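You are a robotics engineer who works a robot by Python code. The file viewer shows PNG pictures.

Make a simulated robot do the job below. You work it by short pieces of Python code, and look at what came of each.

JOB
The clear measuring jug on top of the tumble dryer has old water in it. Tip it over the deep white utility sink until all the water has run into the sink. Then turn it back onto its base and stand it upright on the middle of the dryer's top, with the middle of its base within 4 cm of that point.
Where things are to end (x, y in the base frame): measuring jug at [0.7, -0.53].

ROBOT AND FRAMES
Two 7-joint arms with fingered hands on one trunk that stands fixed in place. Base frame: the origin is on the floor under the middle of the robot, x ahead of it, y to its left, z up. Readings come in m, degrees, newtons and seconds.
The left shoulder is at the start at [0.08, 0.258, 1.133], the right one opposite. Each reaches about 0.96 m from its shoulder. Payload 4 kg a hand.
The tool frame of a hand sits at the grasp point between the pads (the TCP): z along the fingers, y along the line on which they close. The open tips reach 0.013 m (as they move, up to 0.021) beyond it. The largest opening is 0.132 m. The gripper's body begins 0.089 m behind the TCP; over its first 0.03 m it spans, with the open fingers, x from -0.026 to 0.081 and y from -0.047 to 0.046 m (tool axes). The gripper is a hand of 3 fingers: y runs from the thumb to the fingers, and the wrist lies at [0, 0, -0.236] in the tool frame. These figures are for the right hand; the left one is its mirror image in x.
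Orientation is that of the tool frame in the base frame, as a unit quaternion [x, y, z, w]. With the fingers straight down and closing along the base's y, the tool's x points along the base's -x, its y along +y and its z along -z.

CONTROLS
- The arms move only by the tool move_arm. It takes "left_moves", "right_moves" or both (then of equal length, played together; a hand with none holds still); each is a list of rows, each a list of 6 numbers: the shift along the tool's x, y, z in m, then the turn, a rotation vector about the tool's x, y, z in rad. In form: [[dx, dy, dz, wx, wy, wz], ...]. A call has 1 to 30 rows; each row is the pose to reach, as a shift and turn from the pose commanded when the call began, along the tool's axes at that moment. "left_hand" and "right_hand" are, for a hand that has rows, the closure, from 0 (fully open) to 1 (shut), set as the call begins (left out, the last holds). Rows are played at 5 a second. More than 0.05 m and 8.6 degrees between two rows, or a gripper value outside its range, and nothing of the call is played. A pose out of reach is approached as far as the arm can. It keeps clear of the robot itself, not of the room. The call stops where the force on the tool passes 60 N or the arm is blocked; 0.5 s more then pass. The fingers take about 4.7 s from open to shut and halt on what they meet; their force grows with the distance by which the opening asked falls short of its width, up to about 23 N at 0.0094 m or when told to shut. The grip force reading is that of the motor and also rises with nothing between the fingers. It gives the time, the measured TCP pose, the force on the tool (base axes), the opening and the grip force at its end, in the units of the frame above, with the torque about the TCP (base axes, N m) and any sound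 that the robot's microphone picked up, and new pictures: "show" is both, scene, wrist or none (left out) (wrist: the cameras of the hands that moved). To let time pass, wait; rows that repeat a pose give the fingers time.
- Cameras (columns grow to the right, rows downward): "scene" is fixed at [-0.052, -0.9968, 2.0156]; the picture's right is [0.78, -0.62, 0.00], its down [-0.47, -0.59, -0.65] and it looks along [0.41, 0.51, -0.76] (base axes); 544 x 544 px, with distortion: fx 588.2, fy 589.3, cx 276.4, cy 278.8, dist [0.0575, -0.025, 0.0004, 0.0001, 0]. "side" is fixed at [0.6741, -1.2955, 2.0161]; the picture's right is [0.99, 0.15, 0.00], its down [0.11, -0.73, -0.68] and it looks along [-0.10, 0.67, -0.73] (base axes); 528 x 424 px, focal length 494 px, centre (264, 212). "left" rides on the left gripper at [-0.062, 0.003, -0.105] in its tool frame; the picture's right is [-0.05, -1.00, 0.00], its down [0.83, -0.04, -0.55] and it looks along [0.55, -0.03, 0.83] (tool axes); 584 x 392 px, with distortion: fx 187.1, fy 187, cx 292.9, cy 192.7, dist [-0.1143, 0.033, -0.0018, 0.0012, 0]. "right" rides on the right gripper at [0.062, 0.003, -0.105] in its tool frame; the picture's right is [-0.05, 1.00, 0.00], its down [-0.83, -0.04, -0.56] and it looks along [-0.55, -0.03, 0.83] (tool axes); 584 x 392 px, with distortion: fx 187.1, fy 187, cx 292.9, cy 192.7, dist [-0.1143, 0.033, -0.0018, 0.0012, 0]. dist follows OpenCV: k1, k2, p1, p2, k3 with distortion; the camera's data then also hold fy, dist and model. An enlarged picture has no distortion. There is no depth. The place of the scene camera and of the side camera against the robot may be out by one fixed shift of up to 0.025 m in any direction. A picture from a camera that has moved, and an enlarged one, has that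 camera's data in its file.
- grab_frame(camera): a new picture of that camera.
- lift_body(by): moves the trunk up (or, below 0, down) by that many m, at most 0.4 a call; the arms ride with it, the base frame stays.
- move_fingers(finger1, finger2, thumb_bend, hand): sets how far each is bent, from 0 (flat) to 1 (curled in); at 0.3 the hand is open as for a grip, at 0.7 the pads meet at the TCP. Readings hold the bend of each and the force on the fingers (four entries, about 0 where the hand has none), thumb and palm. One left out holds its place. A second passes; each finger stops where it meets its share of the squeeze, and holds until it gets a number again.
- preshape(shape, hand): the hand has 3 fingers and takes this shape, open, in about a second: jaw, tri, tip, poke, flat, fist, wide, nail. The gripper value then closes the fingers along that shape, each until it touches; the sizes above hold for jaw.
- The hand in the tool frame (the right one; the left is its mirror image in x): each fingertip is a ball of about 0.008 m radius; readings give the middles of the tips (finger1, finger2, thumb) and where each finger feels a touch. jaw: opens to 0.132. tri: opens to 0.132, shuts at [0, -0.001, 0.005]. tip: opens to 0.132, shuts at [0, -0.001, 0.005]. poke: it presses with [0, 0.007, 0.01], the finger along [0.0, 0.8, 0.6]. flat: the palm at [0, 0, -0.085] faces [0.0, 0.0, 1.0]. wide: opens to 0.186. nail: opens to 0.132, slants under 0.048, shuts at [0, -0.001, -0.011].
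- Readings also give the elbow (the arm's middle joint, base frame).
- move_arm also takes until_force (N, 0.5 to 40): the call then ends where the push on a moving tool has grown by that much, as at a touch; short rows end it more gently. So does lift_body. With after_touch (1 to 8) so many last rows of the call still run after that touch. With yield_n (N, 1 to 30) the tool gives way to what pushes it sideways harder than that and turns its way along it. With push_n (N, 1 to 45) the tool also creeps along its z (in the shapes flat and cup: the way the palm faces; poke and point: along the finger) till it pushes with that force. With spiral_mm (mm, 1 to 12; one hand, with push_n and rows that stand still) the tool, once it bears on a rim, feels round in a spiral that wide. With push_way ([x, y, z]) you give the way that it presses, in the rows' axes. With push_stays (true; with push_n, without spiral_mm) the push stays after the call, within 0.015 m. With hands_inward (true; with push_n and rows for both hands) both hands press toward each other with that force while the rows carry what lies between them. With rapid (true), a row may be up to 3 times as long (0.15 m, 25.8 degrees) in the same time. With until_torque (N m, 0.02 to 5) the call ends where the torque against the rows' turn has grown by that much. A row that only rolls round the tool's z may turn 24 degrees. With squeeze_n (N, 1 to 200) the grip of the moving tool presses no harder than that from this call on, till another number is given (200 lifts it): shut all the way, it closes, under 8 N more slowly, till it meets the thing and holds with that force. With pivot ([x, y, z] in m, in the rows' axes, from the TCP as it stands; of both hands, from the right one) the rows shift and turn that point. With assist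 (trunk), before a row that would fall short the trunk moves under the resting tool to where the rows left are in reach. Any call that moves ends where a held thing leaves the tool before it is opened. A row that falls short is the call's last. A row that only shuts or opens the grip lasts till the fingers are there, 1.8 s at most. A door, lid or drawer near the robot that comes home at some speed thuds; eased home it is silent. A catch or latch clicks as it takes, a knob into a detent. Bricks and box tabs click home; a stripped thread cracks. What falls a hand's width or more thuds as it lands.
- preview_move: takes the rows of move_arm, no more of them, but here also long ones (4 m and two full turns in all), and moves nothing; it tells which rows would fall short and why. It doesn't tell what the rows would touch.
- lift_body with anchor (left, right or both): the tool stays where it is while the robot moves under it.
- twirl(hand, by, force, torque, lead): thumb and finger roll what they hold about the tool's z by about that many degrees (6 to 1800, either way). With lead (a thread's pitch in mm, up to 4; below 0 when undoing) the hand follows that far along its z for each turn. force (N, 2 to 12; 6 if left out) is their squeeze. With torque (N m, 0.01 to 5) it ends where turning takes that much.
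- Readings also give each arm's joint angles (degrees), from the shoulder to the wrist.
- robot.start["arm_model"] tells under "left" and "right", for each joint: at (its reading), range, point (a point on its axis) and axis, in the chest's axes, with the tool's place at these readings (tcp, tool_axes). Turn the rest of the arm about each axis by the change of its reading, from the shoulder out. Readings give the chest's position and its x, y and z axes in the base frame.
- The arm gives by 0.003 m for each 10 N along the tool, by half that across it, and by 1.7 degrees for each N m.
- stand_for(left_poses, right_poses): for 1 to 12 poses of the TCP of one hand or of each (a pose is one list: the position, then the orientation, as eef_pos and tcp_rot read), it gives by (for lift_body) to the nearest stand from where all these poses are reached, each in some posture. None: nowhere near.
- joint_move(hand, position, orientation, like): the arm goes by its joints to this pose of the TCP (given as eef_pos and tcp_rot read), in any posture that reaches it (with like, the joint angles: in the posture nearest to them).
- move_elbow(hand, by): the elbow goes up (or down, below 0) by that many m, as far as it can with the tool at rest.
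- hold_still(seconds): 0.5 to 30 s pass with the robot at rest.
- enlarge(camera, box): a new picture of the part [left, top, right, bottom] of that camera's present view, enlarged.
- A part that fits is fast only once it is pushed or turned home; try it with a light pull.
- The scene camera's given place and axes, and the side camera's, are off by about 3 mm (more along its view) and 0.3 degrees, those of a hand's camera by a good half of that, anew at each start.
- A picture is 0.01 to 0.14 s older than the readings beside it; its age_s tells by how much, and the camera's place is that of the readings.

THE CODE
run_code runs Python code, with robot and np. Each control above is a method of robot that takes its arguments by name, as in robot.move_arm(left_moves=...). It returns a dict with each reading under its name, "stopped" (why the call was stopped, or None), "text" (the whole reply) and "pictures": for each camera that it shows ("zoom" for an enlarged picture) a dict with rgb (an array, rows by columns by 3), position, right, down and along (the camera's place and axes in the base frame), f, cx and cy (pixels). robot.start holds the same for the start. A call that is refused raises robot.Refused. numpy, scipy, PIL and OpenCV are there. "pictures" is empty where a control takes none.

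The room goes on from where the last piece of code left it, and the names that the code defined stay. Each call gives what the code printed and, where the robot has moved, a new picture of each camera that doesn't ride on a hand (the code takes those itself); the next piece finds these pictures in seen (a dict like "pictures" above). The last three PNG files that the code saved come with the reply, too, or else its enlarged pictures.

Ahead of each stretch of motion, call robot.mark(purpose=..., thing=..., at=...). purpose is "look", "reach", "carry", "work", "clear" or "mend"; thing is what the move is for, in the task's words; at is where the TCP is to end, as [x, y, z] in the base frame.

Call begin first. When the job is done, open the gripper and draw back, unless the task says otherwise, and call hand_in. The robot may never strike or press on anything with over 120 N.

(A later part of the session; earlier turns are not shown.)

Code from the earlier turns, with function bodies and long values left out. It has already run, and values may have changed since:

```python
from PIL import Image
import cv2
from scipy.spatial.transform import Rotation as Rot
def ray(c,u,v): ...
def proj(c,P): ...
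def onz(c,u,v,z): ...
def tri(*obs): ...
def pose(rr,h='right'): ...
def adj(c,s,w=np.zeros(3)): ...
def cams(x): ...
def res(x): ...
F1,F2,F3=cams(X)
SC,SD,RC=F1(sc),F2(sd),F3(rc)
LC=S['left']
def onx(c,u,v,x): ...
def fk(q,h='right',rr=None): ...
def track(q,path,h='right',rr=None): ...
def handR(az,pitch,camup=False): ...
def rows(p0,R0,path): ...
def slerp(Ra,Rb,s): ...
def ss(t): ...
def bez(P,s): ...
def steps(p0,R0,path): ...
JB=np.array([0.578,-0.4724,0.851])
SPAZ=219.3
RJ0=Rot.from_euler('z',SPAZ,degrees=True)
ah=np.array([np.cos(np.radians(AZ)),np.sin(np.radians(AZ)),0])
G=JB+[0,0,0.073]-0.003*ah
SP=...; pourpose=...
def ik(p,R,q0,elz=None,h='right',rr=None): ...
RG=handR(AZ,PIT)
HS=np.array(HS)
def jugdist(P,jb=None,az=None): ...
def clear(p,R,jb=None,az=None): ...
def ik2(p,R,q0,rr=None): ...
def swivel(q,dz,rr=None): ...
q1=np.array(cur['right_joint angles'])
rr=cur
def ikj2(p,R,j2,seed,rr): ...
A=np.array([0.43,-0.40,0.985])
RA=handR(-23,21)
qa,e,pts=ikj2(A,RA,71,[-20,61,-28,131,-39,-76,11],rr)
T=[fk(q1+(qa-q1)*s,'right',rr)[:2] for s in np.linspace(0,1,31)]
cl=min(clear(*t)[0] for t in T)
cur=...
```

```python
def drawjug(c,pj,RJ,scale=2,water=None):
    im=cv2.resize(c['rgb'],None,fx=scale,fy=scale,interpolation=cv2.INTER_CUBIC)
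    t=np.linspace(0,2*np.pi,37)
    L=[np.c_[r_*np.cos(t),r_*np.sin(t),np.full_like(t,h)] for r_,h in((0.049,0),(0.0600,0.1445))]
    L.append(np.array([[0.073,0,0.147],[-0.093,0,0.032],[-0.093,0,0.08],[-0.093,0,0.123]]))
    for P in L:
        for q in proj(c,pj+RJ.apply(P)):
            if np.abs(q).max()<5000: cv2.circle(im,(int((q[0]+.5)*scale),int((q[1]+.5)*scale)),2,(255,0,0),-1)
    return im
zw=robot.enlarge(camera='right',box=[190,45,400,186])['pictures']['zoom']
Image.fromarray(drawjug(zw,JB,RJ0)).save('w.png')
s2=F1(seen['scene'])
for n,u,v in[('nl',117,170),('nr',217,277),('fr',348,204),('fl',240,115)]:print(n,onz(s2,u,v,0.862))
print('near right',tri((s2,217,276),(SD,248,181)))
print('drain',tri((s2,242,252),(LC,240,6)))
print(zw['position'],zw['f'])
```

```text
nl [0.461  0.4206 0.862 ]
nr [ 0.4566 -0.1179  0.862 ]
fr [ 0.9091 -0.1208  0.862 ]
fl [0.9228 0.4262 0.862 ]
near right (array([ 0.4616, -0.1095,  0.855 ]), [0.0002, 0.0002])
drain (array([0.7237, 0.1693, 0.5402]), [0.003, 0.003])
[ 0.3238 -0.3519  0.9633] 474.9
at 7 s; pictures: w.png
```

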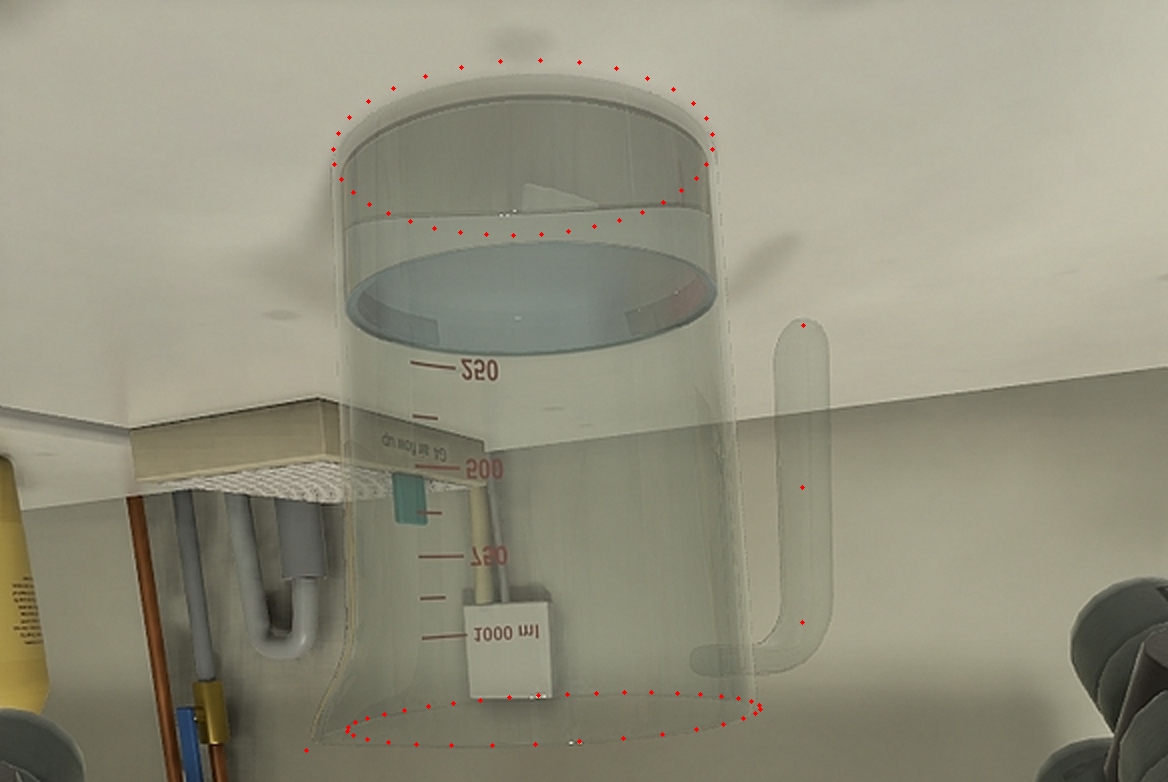

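```python
pm,Rm=pose(cur)
print('meas',pm+Rm.apply(cur['right_fingertips']));print('cmd',A+RA.apply(cur['right_fingertips']), np.degrees((RA.inv()*Rm).as_rotvec()))
pv=robot.preview_move(right_moves=[[0,0,0,0,0,0]]);print(pv)
G=JB+[0,0,0.074]-0.003*ah
tj=RJ0.inv().apply(G-JB);Rj=RJ0.inv()*RG
N=12
app=[(bez([A,A+[0.04,-0.02,-0.025],G-0.07*ah+[0,0,0.012],G],ss(t)),slerp(RA,RG,ss(t*1.7))) for t in np.arange(1,N+1)/N]
print([round(clear(*a)[0],4) for a in app],steps(A,RA,app))
dyaw=40
pe,Re=pourpose([0.65,0.10,1.07],SPAZ+dyaw,0)
path=[app[3],app[7],app[-1]]+[(bez([G,G+[0,0,0.1],[0.65,-0.2,1.0],pe],s),slerp(RG,Re,s)) for s in np.linspace(0,1,7)[1:]]
path+=[pourpose([0.65,0.10,1.07-0.10*min(1,th/60)],SPAZ+dyaw,th) for th in (20,40,60,80,100,120)]
print(robot.preview_move(right_moves=rows(A,RA,path))['text'])
```

```text
meas [[ 0.461  -0.3341  0.9685]
 [ 0.4692 -0.3382  0.9917]
 [ 0.4062 -0.4723  0.9802]]
cmd [[ 0.459  -0.3321  0.9714]
 [ 0.4672 -0.3363  0.9946]
 [ 0.4039 -0.4703  0.9835]] [-0.1342 -0.2053  0.0669]
{'stopped': None, 'text': 'every row is in reach\nright fingertips at the last pose, as now bent (base frame): [[0.459, -0.332, 0.972], [0.467, -0.335, 0.994], [0.404, -0.47, 0.984]]', 'every row is in reach': '', 'right fingertips at the last pose, as now bent (base frame)': [[0.459, -0.332, 0.972], [0.467, -0.335, 0.994], [0.404, -0.47, 0.984]], 'pictures': {}}
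[np.float64(0.1036), np.float64(0.098), np.float64(0.087), np.float64(0.0735), np.float64(0.0589), np.float64(0.0442), np.float64(0.0311), np.float64(0.0206), np.float64(0.0137), np.float64(0.0094), np.float64(0.0046), np.float64(0.0029)] (np.float64(0.02135096200145795), np.float64(1.4924268654694801))
every row is in reach
right fingertips at the last pose, as now bent (base frame): [[0.623, 0.109, 1.135], [0.626, 0.087, 1.127], [0.688, 0.157, 1.01]]
at 7 s; pictures: scene, side
```

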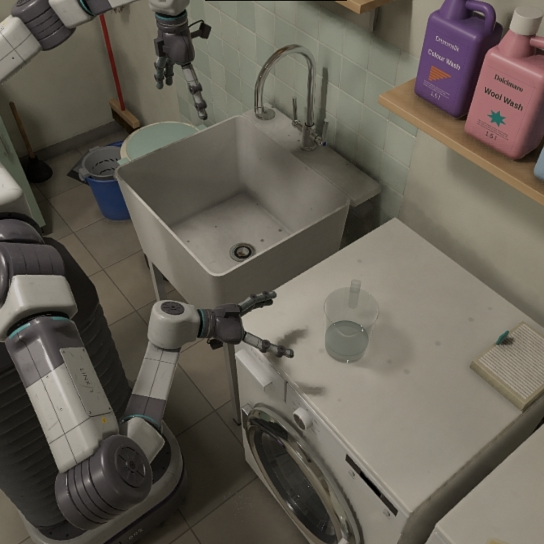

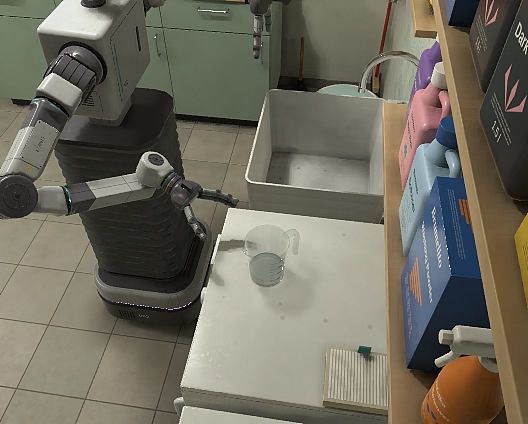

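```python
CMD=[A,RA]
def go(path,**k):
    global cur
    cur=robot.move_arm(right_moves=rows(CMD[0],CMD[1],path),**k)
    if cur['stopped'] is None: CMD[:]=path[-1]
    print('stopped',cur['stopped']);print('\n'.join(l for l in cur['text'].split('\n') if not l.startswith('left_')))
    return cur
robot.mark(purpose='reach',thing='measuring jug',at=list(map(float,G)))
go(app,right_hand=0,show='wrist')
print(G)
Image.fromarray(drawjug(cur['pictures']['right'],JB,RJ0)).save('w.png')
a=robot.enlarge(camera='scene',box=[280,260,400,380])['pictures']['zoom'];Image.fromarray(drawjug(F1(a),JB,RJ0,1)).save('a.png')
b=robot.enlarge(camera='side',box=[205,205,315,305])['pictures']['zoom'];Image.fromarray(drawjug(F2(b),JB,RJ0,1)).save('b.png')
```

```text
stopped None
time: 10.7
right_eef_pos: [0.5753, -0.4713, 0.9253]
right_tcp_rot: [0.212, 0.793, -0.148, 0.553]
right_force: [-0.5, -0.7, 0.0]
right_wrist_torque: [0.03, 0.02, 0.0]
right_width: 0.1319
right_grip_force: 0.1
right_shape: jaw
right_bend: [0.3, 0.3, 0.3]
right_finger forces: [0.1, 0.0, 0.0, 0.1, 0.0, 0.0]
right_fingertips: [[0.0126, 0.0738, 0.005], [-0.0123, 0.0732, 0.0053], [0.0002, -0.0749, 0.0038]]
right_joint angles: [0.4, 52.2, -30.5, 104.2, -32.9, -57.7, 6.7]
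right_elbow: [0.0436, -0.5198, 1.0733]
right joints allow a turn about the tool's z of: [170.0, -200.0]
trunk travel left (down, up): [-0.323, 0.138]
chest position: [-0.0092, -0.0019, 1.2958]
chest axes: [[0.9985, 0.0001, -0.054], [0.0, 1.0, 0.0014], [0.054, -0.0014, 0.9985]]
[ 0.5754 -0.4709  0.925 ]
at 11 s; pictures: scene, side, w.png, a.png, b.png
```

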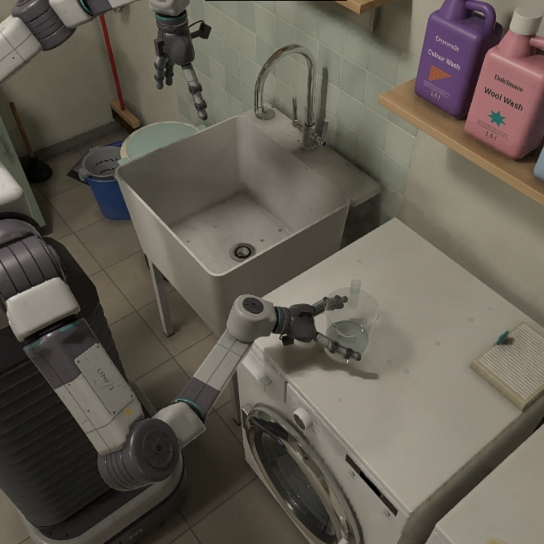

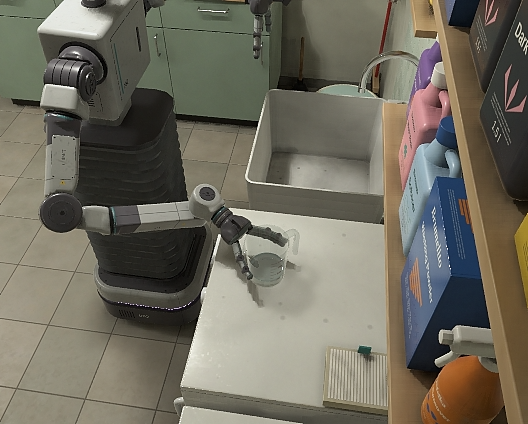

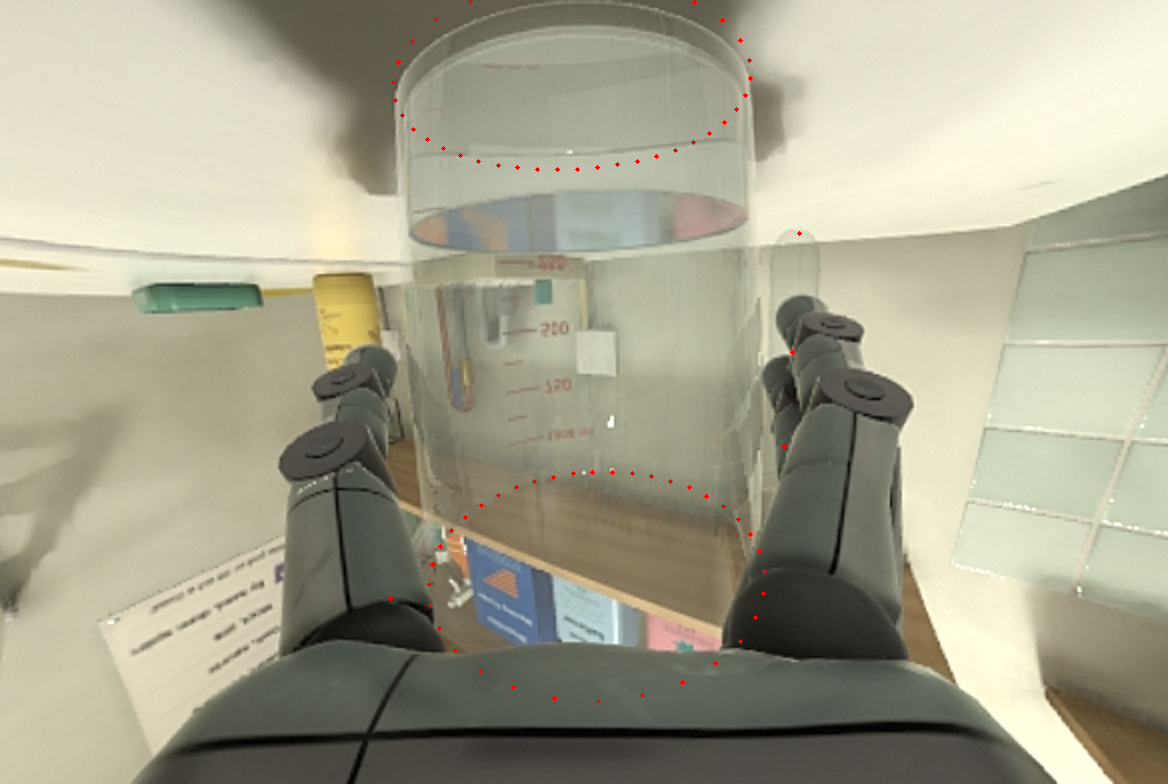

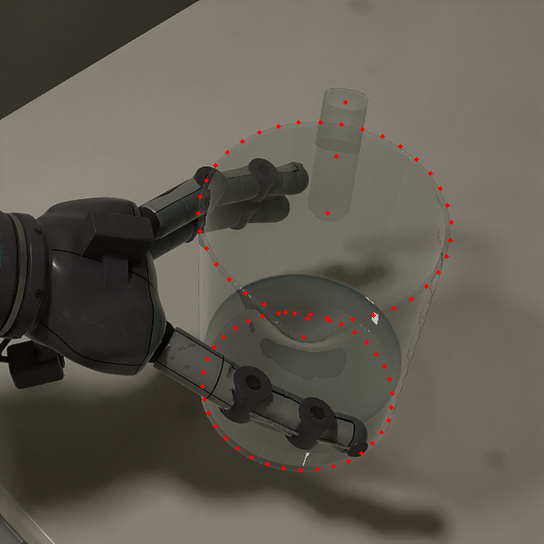

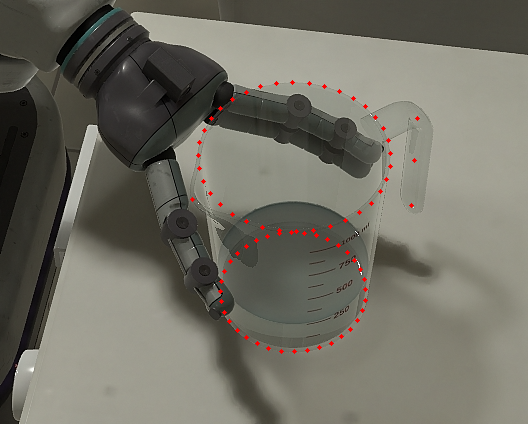

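```python
go([tuple(CMD)],right_hand=1,show='wrist')
Image.fromarray(drawjug(cur['pictures']['right'],JB,RJ0)).save('w.png')
a=robot.enlarge(camera='scene',box=[280,260,400,380])['pictures']['zoom'];Image.fromarray(drawjug(F1(a),JB,RJ0,1)).save('a.png')
b=robot.enlarge(camera='side',box=[205,205,315,305])['pictures']['zoom'];Image.fromarray(drawjug(F2(b),JB,RJ0,1)).save('b.png')
```

```text
stopped None
time: 12.4
right_eef_pos: [0.5754, -0.4726, 0.9255]
right_tcp_rot: [0.212, 0.793, -0.147, 0.552]
right_force: [0.6, -0.2, -0.2]
right_mean force: [-0.1, -0.57, -0.23]
right_wrist_torque: [0.08, -0.08, 0.0]
right_width: 0.1112
right_grip_force: 22.5
right_shape: jaw
right_bend: [0.37, 0.37, 0.37]
right_finger forces: [13.1, 13.3, 0.0, 0.0, 26.7, 0.0]
right_fingertips: [[0.0119, 0.0622, 0.0059], [-0.0115, 0.0628, 0.0048], [-0.0003, -0.0605, 0.0048]]
right_touch: [[0.0115, 0.057, 0.0049], [-0.0113, 0.0594, -0.0012], [-0.0007, -0.056, -0.0185]]
right_joint angles: [0.3, 52.2, -30.4, 104.1, -32.8, -57.6, 6.8]
right_elbow: [0.0436, -0.5198, 1.0733]
right joints allow a turn about the tool's z of: [170.0, -200.0]
trunk travel left (down, up): [-0.323, 0.138]
chest position: [-0.0093, -0.002, 1.2958]
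chest axes: [[0.9985, 0.0, -0.0539], [0.0001, 1.0, 0.0016], [0.0539, -0.0016, 0.9985]]
at 12 s; pictures: scene, side, w.png, a.png, b.png
```

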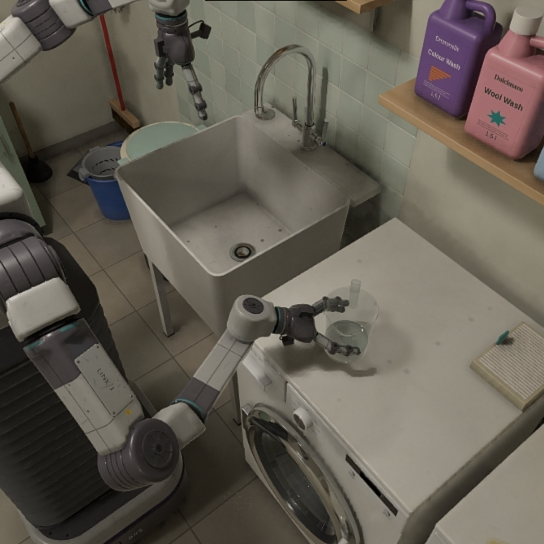

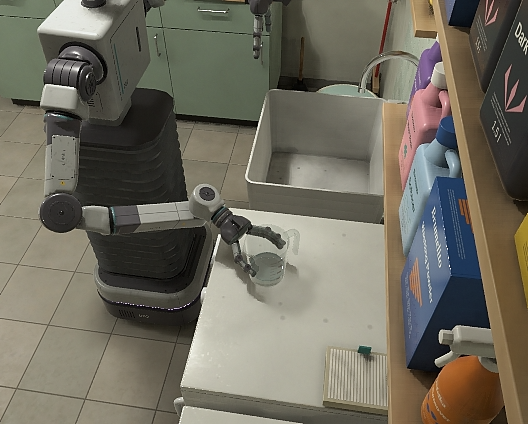

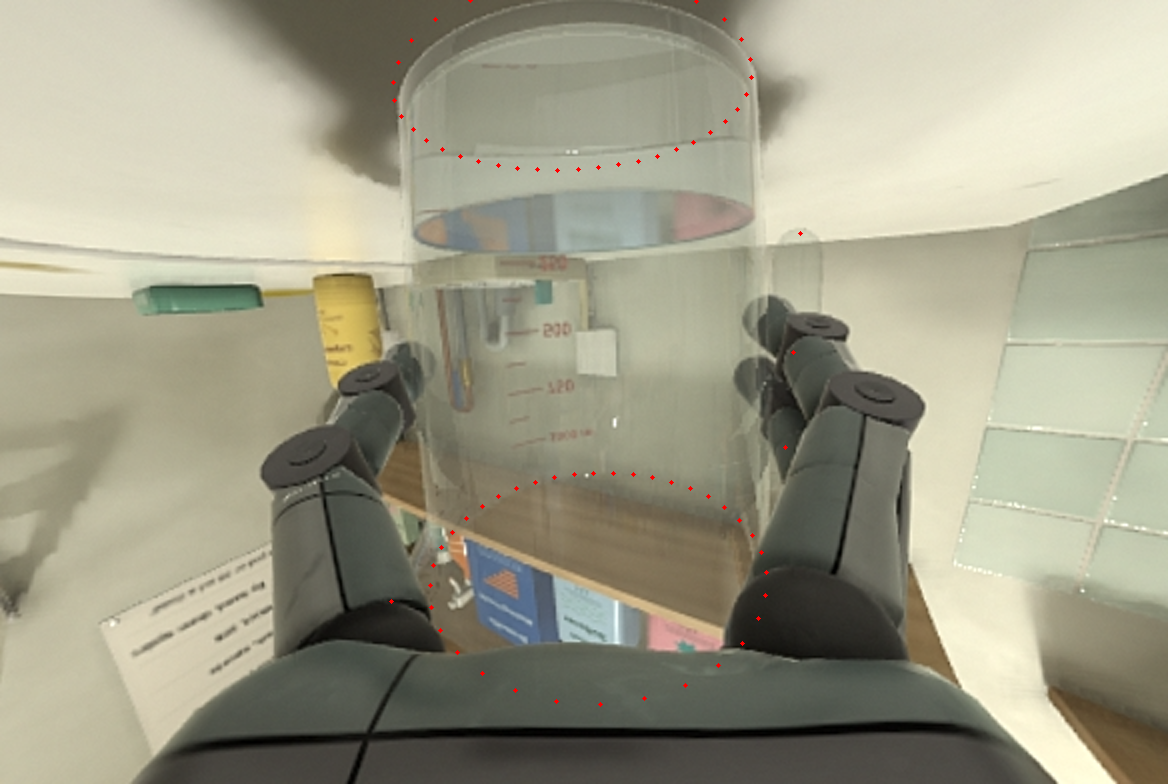

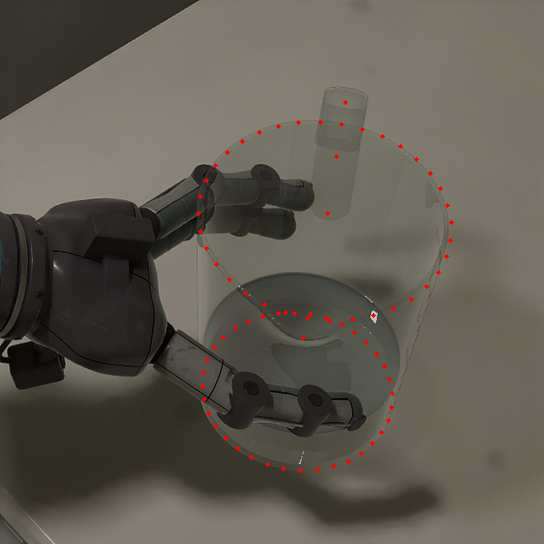

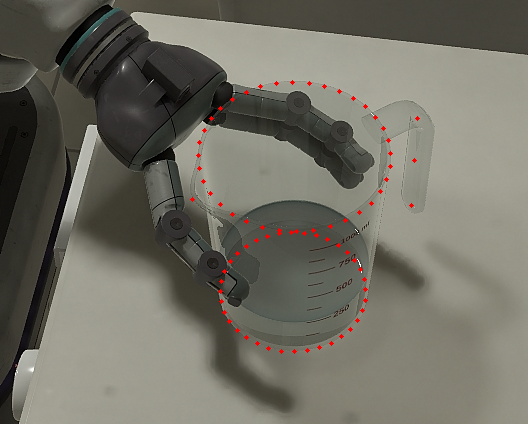

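```python
print('wrist cap',tri((SC,323,226),(SD,161,120)))
W0=cur['pictures']['right']
L1=G+[0.0,0.02,0.06]
robot.mark(purpose='carry',thing='measuring jug',at=list(map(float,pourpose([0.65,0.12,1.07],SPAZ+40,0)[0])))
go([(bez([G,G+[0,0,0.04],L1],ss(t)),RG) for t in np.arange(1,7)/6],show='wrist')
def jugpose(rr):
    p,R=pose(rr);RJ=R*Rj.inv();return p-RJ.apply(tj),RJ
def looks(half=62):
    pj,RJ=jugpose(cur);c=pj+RJ.apply([0,0,0.075]);out=[]
    for n,cam,F,C in(('a','scene',F1,SC),('b','side',F2,SD)):
        u,v=proj(C,c)[0];z=F(robot.enlarge(camera=cam,box=[int(u-half),int(v-half),int(u+half),int(v+half)])['pictures']['zoom'])
        Image.fromarray(np.hstack([z['rgb'],drawjug(z,pj,RJ,1)])).save(n+'.png');out.append(z)
    Image.fromarray(drawjug(cur['pictures']['right'],pj,RJ)).save('w.png')
    return out
_=looks()
```

```text
wrist cap (array([ 0.3822, -0.5615,  1.4301]), [0.0026, 0.0026])
stopped None
time: 14.0
right_eef_pos: [0.5747, -0.4525, 0.9839]
right_tcp_rot: [0.212, 0.793, -0.149, 0.551]
right_force: [-0.1, -0.2, -3.1]
right_wrist_torque: [-0.04, -0.01, 0.03]
right_width: 0.1104
right_grip_force: 22.7
right_shape: jaw
right_bend: [0.37, 0.37, 0.37]
right_finger forces: [13.0, 14.1, 0.1, 0.1, 26.7, 0.0]
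right_fingertips: [[0.0116, 0.062, 0.0051], [-0.0115, 0.0628, 0.0048], [-0.0003, -0.0605, 0.0048]]
right_touch: [[0.0106, 0.0574, 0.0044], [-0.0124, 0.059, -0.0016], [-0.001, -0.0563, -0.0175]]
right_joint angles: [1.8, 54.0, -28.9, 113.3, -26.6, -64.6, -0.5]
right_elbow: [0.0491, -0.5253, 1.0844]
right joints allow a turn about the tool's z of: [170.0, -190.0]
trunk travel left (down, up): [-0.323, 0.138]
chest position: [-0.0095, -0.0017, 1.2969]
chest axes: [[0.9985, 0.0001, -0.0543], [0.0, 1.0, 0.0016], [0.0543, -0.0016, 0.9985]]
at 14 s; pictures: scene, side, a.png, b.png, w.png
```

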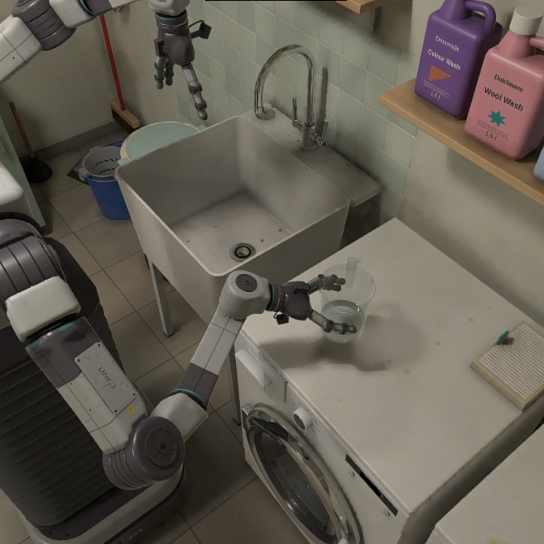

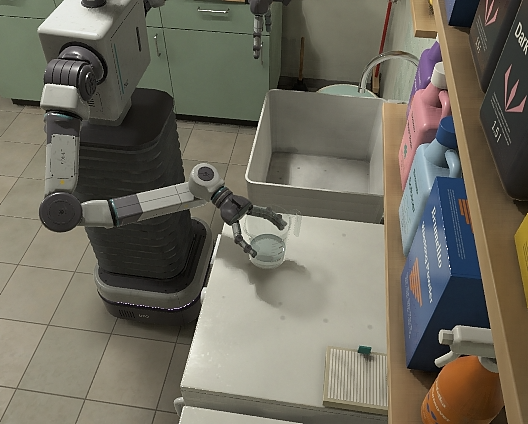

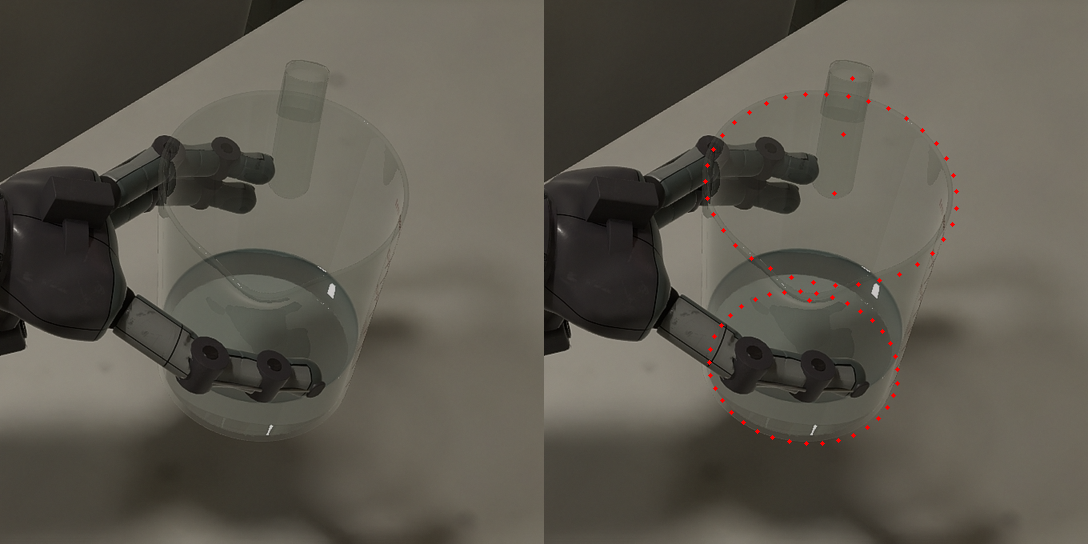

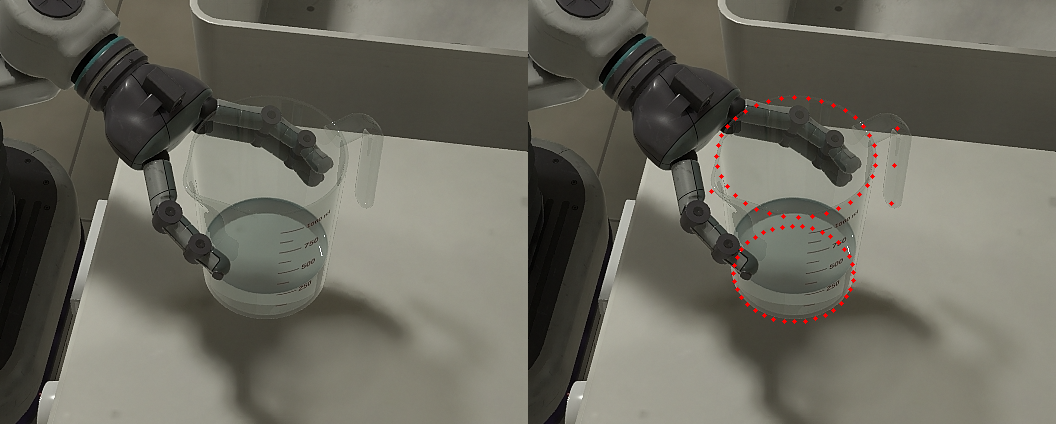

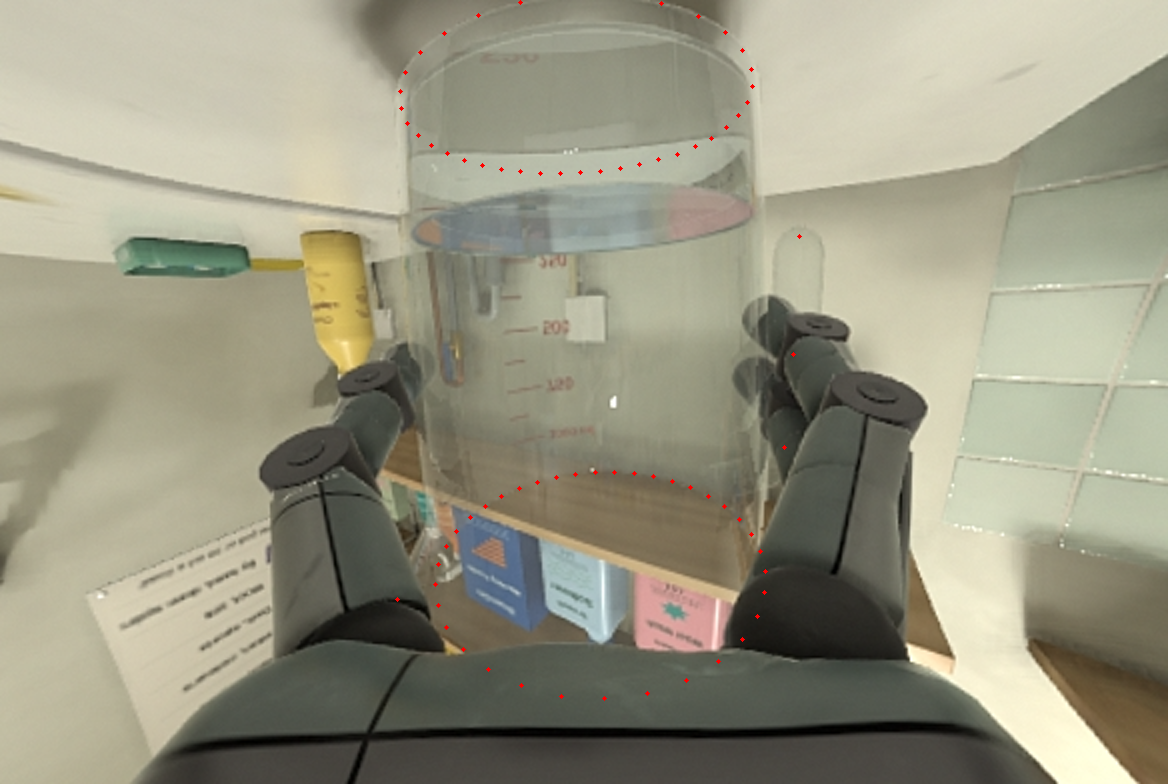

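```python
def armlow(q,rr):
    P,Q,pts,ax=fk(q,'right',rr);w=pts[5];a=ax[5]
    s=np.sqrt(1-a[2]**2)
    lows=[(w-0.095*a)[2]-0.045*s,(w+0.055*a)[2]-0.055*s,((P+Q.apply(HS[:-1,:3]))[:,2]-HS[:-1,3]).min()]
    return np.round(lows,3),(w-0.08*a).round(3)
DY=38
def pour(th):
    z=1.065-0.09*ss(th/95)
    az=SPAZ+DY
    RJ=Rot.from_euler('ZYZ',[az+4,th,-4],degrees=True)
    y=0.085+0.04*ss(th/100)
    return np.array([0.655,y,z])+RJ.apply(tj-SP),RJ*Rj
pe,Re=pour(0)
N=24
carry=[(bez([L1,L1+[0.0,0.10,0.015],pe+[-0.01,-0.25,0.005],pe],ss(t)),slerp(RG,Re,ss(t))) for t in np.arange(1,N+1)/N]
print(steps(L1,RG,carry),pe)
ths=list(range(10,131,10))
path=carry[3::4]+[pour(t) for t in ths]
o=track(cur['right_joint angles'],path,rr=cur)
for (q,e,pts),(p,R),n in zip(o,path,[0]*6+ths):
    RJ=R*Rj.inv();pj=p-RJ.apply(tj)
    tap=np.array([[0.807,0.161,z] for z in np.linspace(1.05,1.18,6)])
    dt=jugdist(RJ.inv().apply(tap-pj),np.zeros(3),0).min()-0.015
    print(n,p.round(3),q.round(0),pts[3].round(2),pts[5].round(3),*armlow(q,cur),'tap',dt.round(3))
print(robot.preview_move(right_moves=rows(*CMD,path))['text'])
```

```text
(np.float64(0.04287434192864812), np.float64(2.3695023148148175)) [0.6681 0.1558 0.992 ]
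0 [ 0.577 -0.426  0.988] [  4.  53. -31. 113. -27. -64.  -2.] [ 0.06 -0.52  1.08] [ 0.379 -0.325  1.069] [0.964 1.102 0.943] [ 0.356 -0.31   0.994] tap 0.524
0 [ 0.589 -0.344  0.993] [  9.  47. -38. 114. -29. -64.  -7.] [ 0.08 -0.49  1.05] [ 0.381 -0.268  1.074] [0.969 1.105 0.948] [ 0.359 -0.249  1.   ] tap 0.437
0 [ 0.618 -0.204  0.996] [ 20.  33. -49. 109. -32. -66. -15.] [ 0.13 -0.42  1.02] [ 0.4   -0.161  1.077] [0.972 1.104 0.951] [ 0.378 -0.136  1.004] tap 0.292
0 [ 0.648 -0.037  0.995] [ 30.  15. -59.  94. -34. -64. -18.] [ 0.19 -0.32  1.  ] [ 0.426 -0.03   1.076] [0.971 1.101 0.95 ] [ 0.401 -0.005  1.004] tap 0.139
0 [0.665 0.1   0.993] [ 38.  -1. -65.  76. -34. -60. -16.] [ 0.23 -0.23  1.02] [0.444 0.08  1.074] [0.969 1.1   0.948] [0.415 0.099 1.002] tap 0.077
0 [0.668 0.156 0.992] [ 41.  -7. -67.  67. -34. -57. -14.] [ 0.24 -0.19  1.04] [0.448 0.125 1.073] [0.968 1.101 0.947] [0.419 0.14  1.   ] tap 0.061
10 [0.67  0.168 1.003] [ 40.  -8. -65.  67. -38. -53.  -4.] [ 0.24 -0.18  1.04] [0.448 0.125 1.071] [0.966 1.102 0.952] [0.422 0.139 0.997] tap 0.061
20 [0.671 0.18  1.011] [ 39.  -8. -64.  65. -44. -48.   8.] [ 0.23 -0.18  1.04] [0.448 0.126 1.065] [0.961 1.101 0.955] [0.427 0.137 0.989] tap 0.062
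30 [0.672 0.191 1.017] [ 39.  -9. -64.  62. -51. -44.  23.] [ 0.23 -0.18  1.03] [0.447 0.129 1.055] [0.953 1.098 0.957] [0.433 0.133 0.976] tap 0.062
40 [0.673 0.2   1.021] [ 39. -10. -63.  59. -60. -41.  40.] [ 0.23 -0.17  1.04] [0.447 0.132 1.042] [0.943 1.092 0.959] [0.441 0.128 0.962] tap 0.063
50 [0.673 0.206 1.025] [ 40. -10. -64.  55. -69. -40.  58.] [ 0.23 -0.17  1.04] [0.447 0.136 1.028] [0.926 1.071 0.962] [0.45  0.121 0.949] tap 0.064
60 [0.672 0.209 1.028] [ 41. -10. -65.  52. -77. -41.  76.] [ 0.24 -0.17  1.04] [0.447 0.14  1.014] [0.909 1.046 0.959] [0.459 0.115 0.939] tap 0.065
70 [0.671 0.208 1.033] [ 42. -11. -67.  49. -82. -44.  92.] [ 0.24 -0.17  1.05] [0.446 0.144 1.001] [0.896 1.023 0.959] [0.466 0.111 0.93 ] tap 0.066
80 [0.67  0.204 1.039] [ 43. -11. -69.  46. -86. -48. 107.] [ 0.25 -0.16  1.05] [0.446 0.146 0.99 ] [0.886 1.005 0.961] [0.47  0.109 0.924] tap 0.067
90 [0.668 0.196 1.048] [ 44. -11. -69.  45. -89. -52. 119.] [ 0.25 -0.16  1.06] [0.446 0.148 0.984] [0.881 0.994 0.968] [0.473 0.107 0.92 ] tap 0.068
100 [0.666 0.183 1.059] [ 44. -12. -69.  44. -91. -56. 129.] [ 0.25 -0.16  1.06] [0.446 0.148 0.982] [0.879 0.99  0.973] [0.474 0.106 0.919] tap 0.07
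110 [0.664 0.168 1.068] [ 44. -11. -69.  44. -92. -60. 138.] [ 0.25 -0.16  1.05] [0.445 0.147 0.98 ] [0.878 0.987 0.976] [0.474 0.105 0.918] tap 0.071
120 [0.661 0.152 1.074] [ 43. -12. -68.  44. -93. -65. 147.] [ 0.25 -0.16  1.05] [0.445 0.146 0.978] [0.876 0.985 0.977] [0.474 0.104 0.916] tap 0.072
130 [0.659 0.134 1.077] [ 43. -12. -67.  44. -93. -69. 156.] [ 0.24 -0.16  1.05] [0.445 0.146 0.976] [0.874 0.985 0.977] [0.472 0.104 0.914] tap 0.074
every row is in reach
right fingertips at the last pose, as now bent (base frame): [[0.637, 0.109, 1.131], [0.642, 0.088, 1.119], [0.686, 0.168, 1.034]]
at 14 s; pictures: scene, side
```

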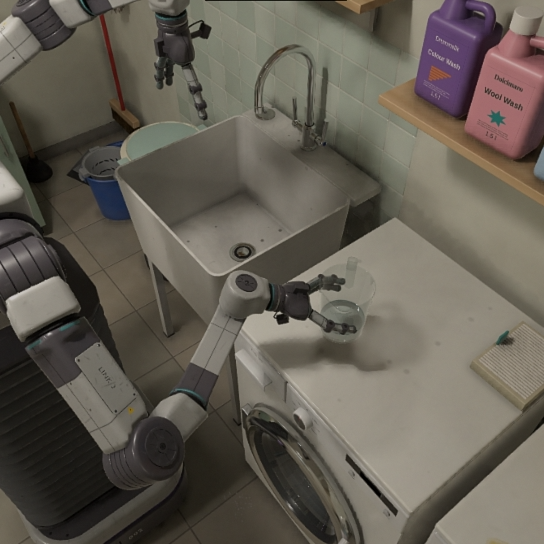

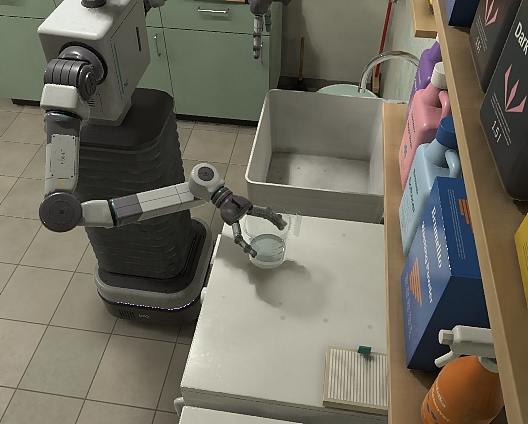

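```python
def pour(th):
    z=1.06-0.068*ss(th/90)
    az=SPAZ+DY
    RJ=Rot.from_euler('ZYZ',[az+6,th,-6],degrees=True)
    y=0.08+0.04*ss(th/100)
    return np.array([0.655,y,z])+RJ.apply(tj-SP),RJ*Rj
pe,Re=pour(0)
N=24
carry=[(bez([L1,L1+[0.0,0.10,0.015],pe+[-0.01,-0.25,0.005],pe],ss(t)),slerp(RG,Re,ss(t))) for t in np.arange(1,N+1)/N]
robot.mark(purpose='carry',thing='measuring jug',at=list(map(float,pe)))
go(carry)
print(armlow(cur['right_joint angles'],cur))
if cur['stopped'] is None and abs(cur['right_width']-0.1104)<0.003 and np.linalg.norm(pose(cur)[0]-pe)<0.01 and cur['right_elbow'][2]>0.97:
    robot.mark(purpose='work',thing='measuring jug',at=list(map(float,pour(125)[0])))
    tilt=[pour(55*ss(t)) for t in np.arange(1,13)/12]
    go(tilt,show='wrist')
    print(armlow(cur['right_joint angles'],cur))
    _=looks(80)
```

```text
stopped None
time: 20.0
right_eef_pos: [0.6679, 0.1515, 0.9873]
right_tcp_rot: [-0.057, 0.817, 0.041, 0.572]
right_force: [0.1, 0.1, -4.0]
right_wrist_torque: [-0.01, 0.03, 0.0]
right_width: 0.1093
right_grip_force: 23.2
right_shape: jaw
right_bend: [0.37, 0.37, 0.38]
right_finger forces: [11.6, 13.5, 0.0, 0.0, 24.9, 0.0]
right_fingertips: [[0.0119, 0.0615, 0.0052], [-0.0115, 0.0627, 0.0055], [-0.0009, -0.061, 0.0036]]
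right_touch: [[0.0106, 0.0573, 0.0036], [-0.0121, 0.0583, -0.0012], [-0.0015, -0.0567, -0.0168]]
right_joint angles: [39.4, -6.4, -66.5, 68.8, -35.4, -57.3, -13.9]
right_elbow: [0.2363, -0.1923, 1.032]
right joints allow a turn about the tool's z of: [40.0, -220.0]
trunk travel left (down, up): [-0.323, 0.138]
chest position: [-0.0079, 0.0004, 1.2976]
chest axes: [[0.9985, 0.0, -0.0549], [0.0, 1.0, -0.0008], [0.0549, 0.0008, 0.9985]]
(array([0.965, 1.098, 0.944]), array([0.415, 0.137, 0.997]))
stopped None
time: 22.8
right_eef_pos: [0.6714, 0.2029, 1.0312]
right_tcp_rot: [0.21, 0.675, 0.405, 0.58]
right_force: [-0.3, 0.0, -4.0]
right_wrist_torque: [-0.07, -0.02, 0.0]
right_width: 0.1092
right_grip_force: 22.9
right_shape: jaw
right_bend: [0.38, 0.38, 0.38]
right_finger forces: [10.8, 12.8, 0.1, 0.0, 26.3, 0.1]
right_fingertips: [[0.0117, 0.0607, 0.0063], [-0.0116, 0.0613, 0.0064], [-0.0004, -0.0625, 0.0052]]
right_touch: [[0.0114, 0.0563, 0.0054], [-0.012, 0.0568, -0.0014], [-0.0008, -0.0564, -0.0174]]
right_joint angles: [37.4, -9.3, -61.2, 58.6, -71.5, -38.2, 61.0]
right_elbow: [0.2285, -0.1768, 1.0315]
right joints allow a turn about the tool's z of: [80.0, -280.0]
trunk travel left (down, up): [-0.323, 0.138]
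chest position: [-0.0079, 0.0006, 1.2976]
chest axes: [[0.9985, -0.0001, -0.0548], [0.0, 1.0, -0.0009], [0.0548, 0.0009, 0.9985]]
(array([0.933, 1.079, 0.968]), array([0.447, 0.12 , 0.955]))
at 24 s; pictures: scene, side, a.png, b.png, w.png
```

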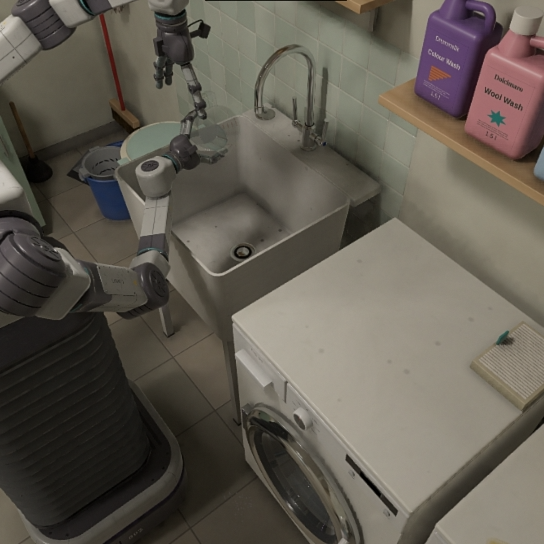

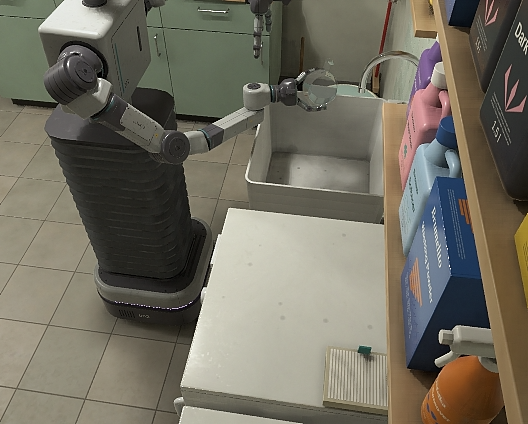

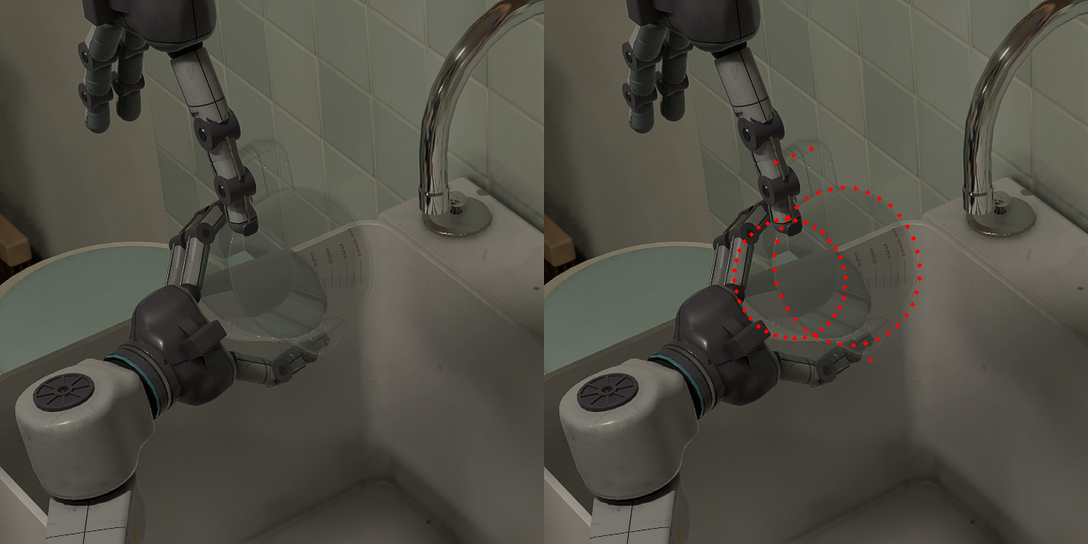

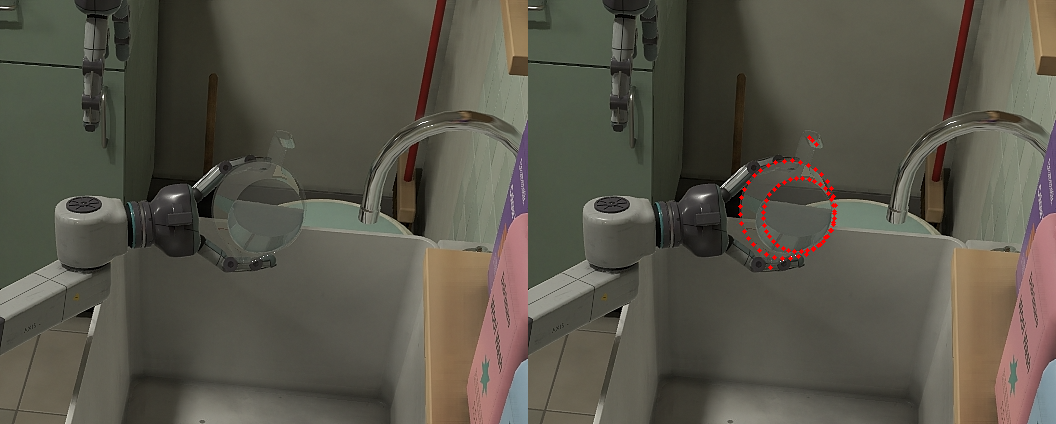

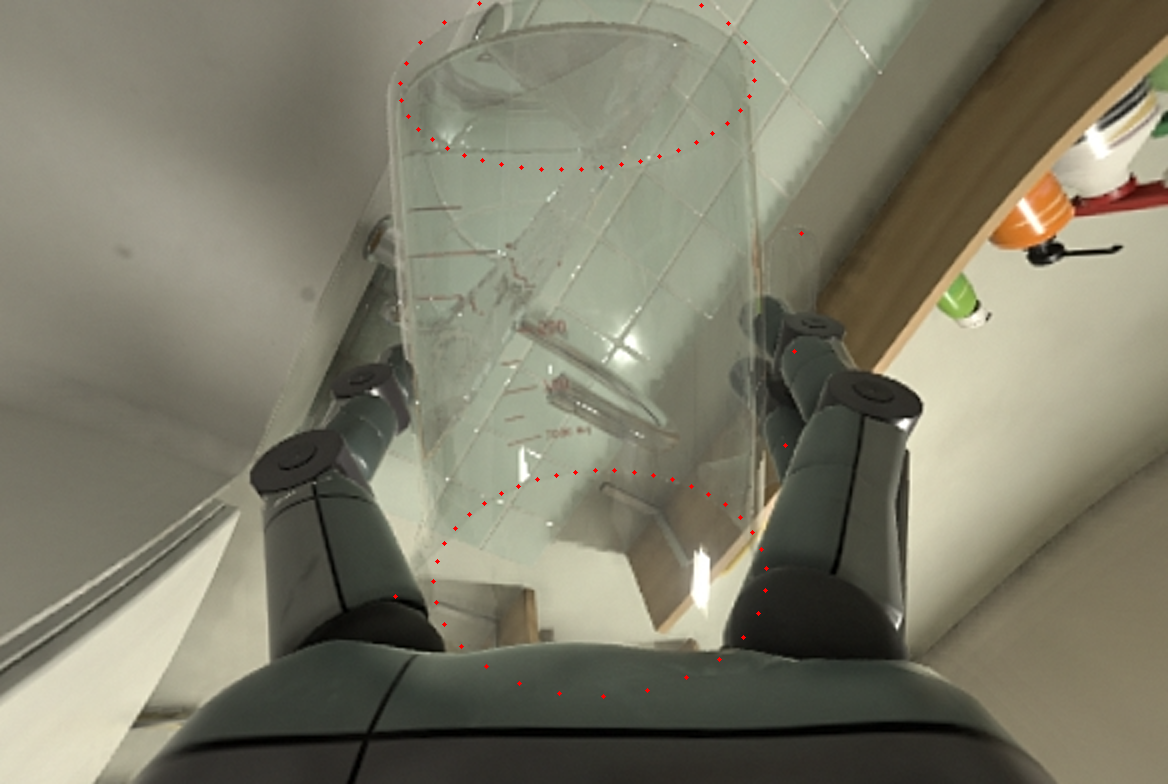

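```python
ths=np.interp(np.arange(1,31),[0,2,21,28,30],[55,59,96,119,122])
pp=[pour(t) for t in ths]
pv=robot.preview_move(right_moves=rows(*CMD,pp))['text'];print(pv)
o=track(cur['right_joint angles'],pp,rr=cur);print(o[-1][0],armlow(o[-1][0],cur),armlow(o[20][0],cur))
if pv.startswith('every row'):
    robot.mark(purpose='work',thing='measuring jug',at=list(map(float,pp[-1][0])))
    go(pp,show='both')
    Image.fromarray(cur['pictures']['scene']['rgb'][60:330,100:370]).resize((1080,1080),Image.LANCZOS).save('s.png')
    _=looks(80)
```

```text
every row is in reach
right fingertips at the last pose, as now bent (base frame): [[0.646, 0.125, 1.149], [0.652, 0.104, 1.139], [0.685, 0.173, 1.042]]
[ 40.7361  -7.8125 -64.2106  53.1083 -93.2361 -59.3432 145.6458] (array([0.897, 1.014, 0.998]), array([0.474, 0.094, 0.936])) (array([0.902, 1.023, 0.991]), array([0.472, 0.101, 0.939]))
stopped None
time: 29.8
right_eef_pos: [0.6637, 0.1423, 1.092]
right_tcp_rot: [0.466, 0.304, 0.723, 0.411]
right_force: [0.6, -0.5, -2.1]
right_wrist_torque: [0.0, 0.0, 0.02]
right_width: 0.1095
right_grip_force: 22.4
right_shape: jaw
right_bend: [0.38, 0.37, 0.37]
right_finger forces: [11.3, 13.9, 0.0, 0.1, 26.1, 0.1]
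right_fingertips: [[0.0117, 0.0607, 0.0063], [-0.0119, 0.0622, 0.006], [-0.0004, -0.0625, 0.0052]]
right_touch: [[0.0108, 0.0562, 0.0049], [-0.012, 0.058, -0.0004], [-0.0005, -0.0565, -0.0183]]
right_joint angles: [40.4, -7.6, -63.9, 54.2, -93.3, -59.1, 144.6]
right_elbow: [0.2398, -0.184, 1.0396]
right joints allow a turn about the tool's z of: [20.0, -310.0]
trunk travel left (down, up): [-0.323, 0.138]
chest position: [-0.0081, 0.0003, 1.2976]
chest axes: [[0.9985, 0.0, -0.0547], [0.0, 1.0, -0.0007], [0.0547, 0.0007, 0.9985]]
at 30 s; pictures: scene, side, a.png, b.png, w.png
```

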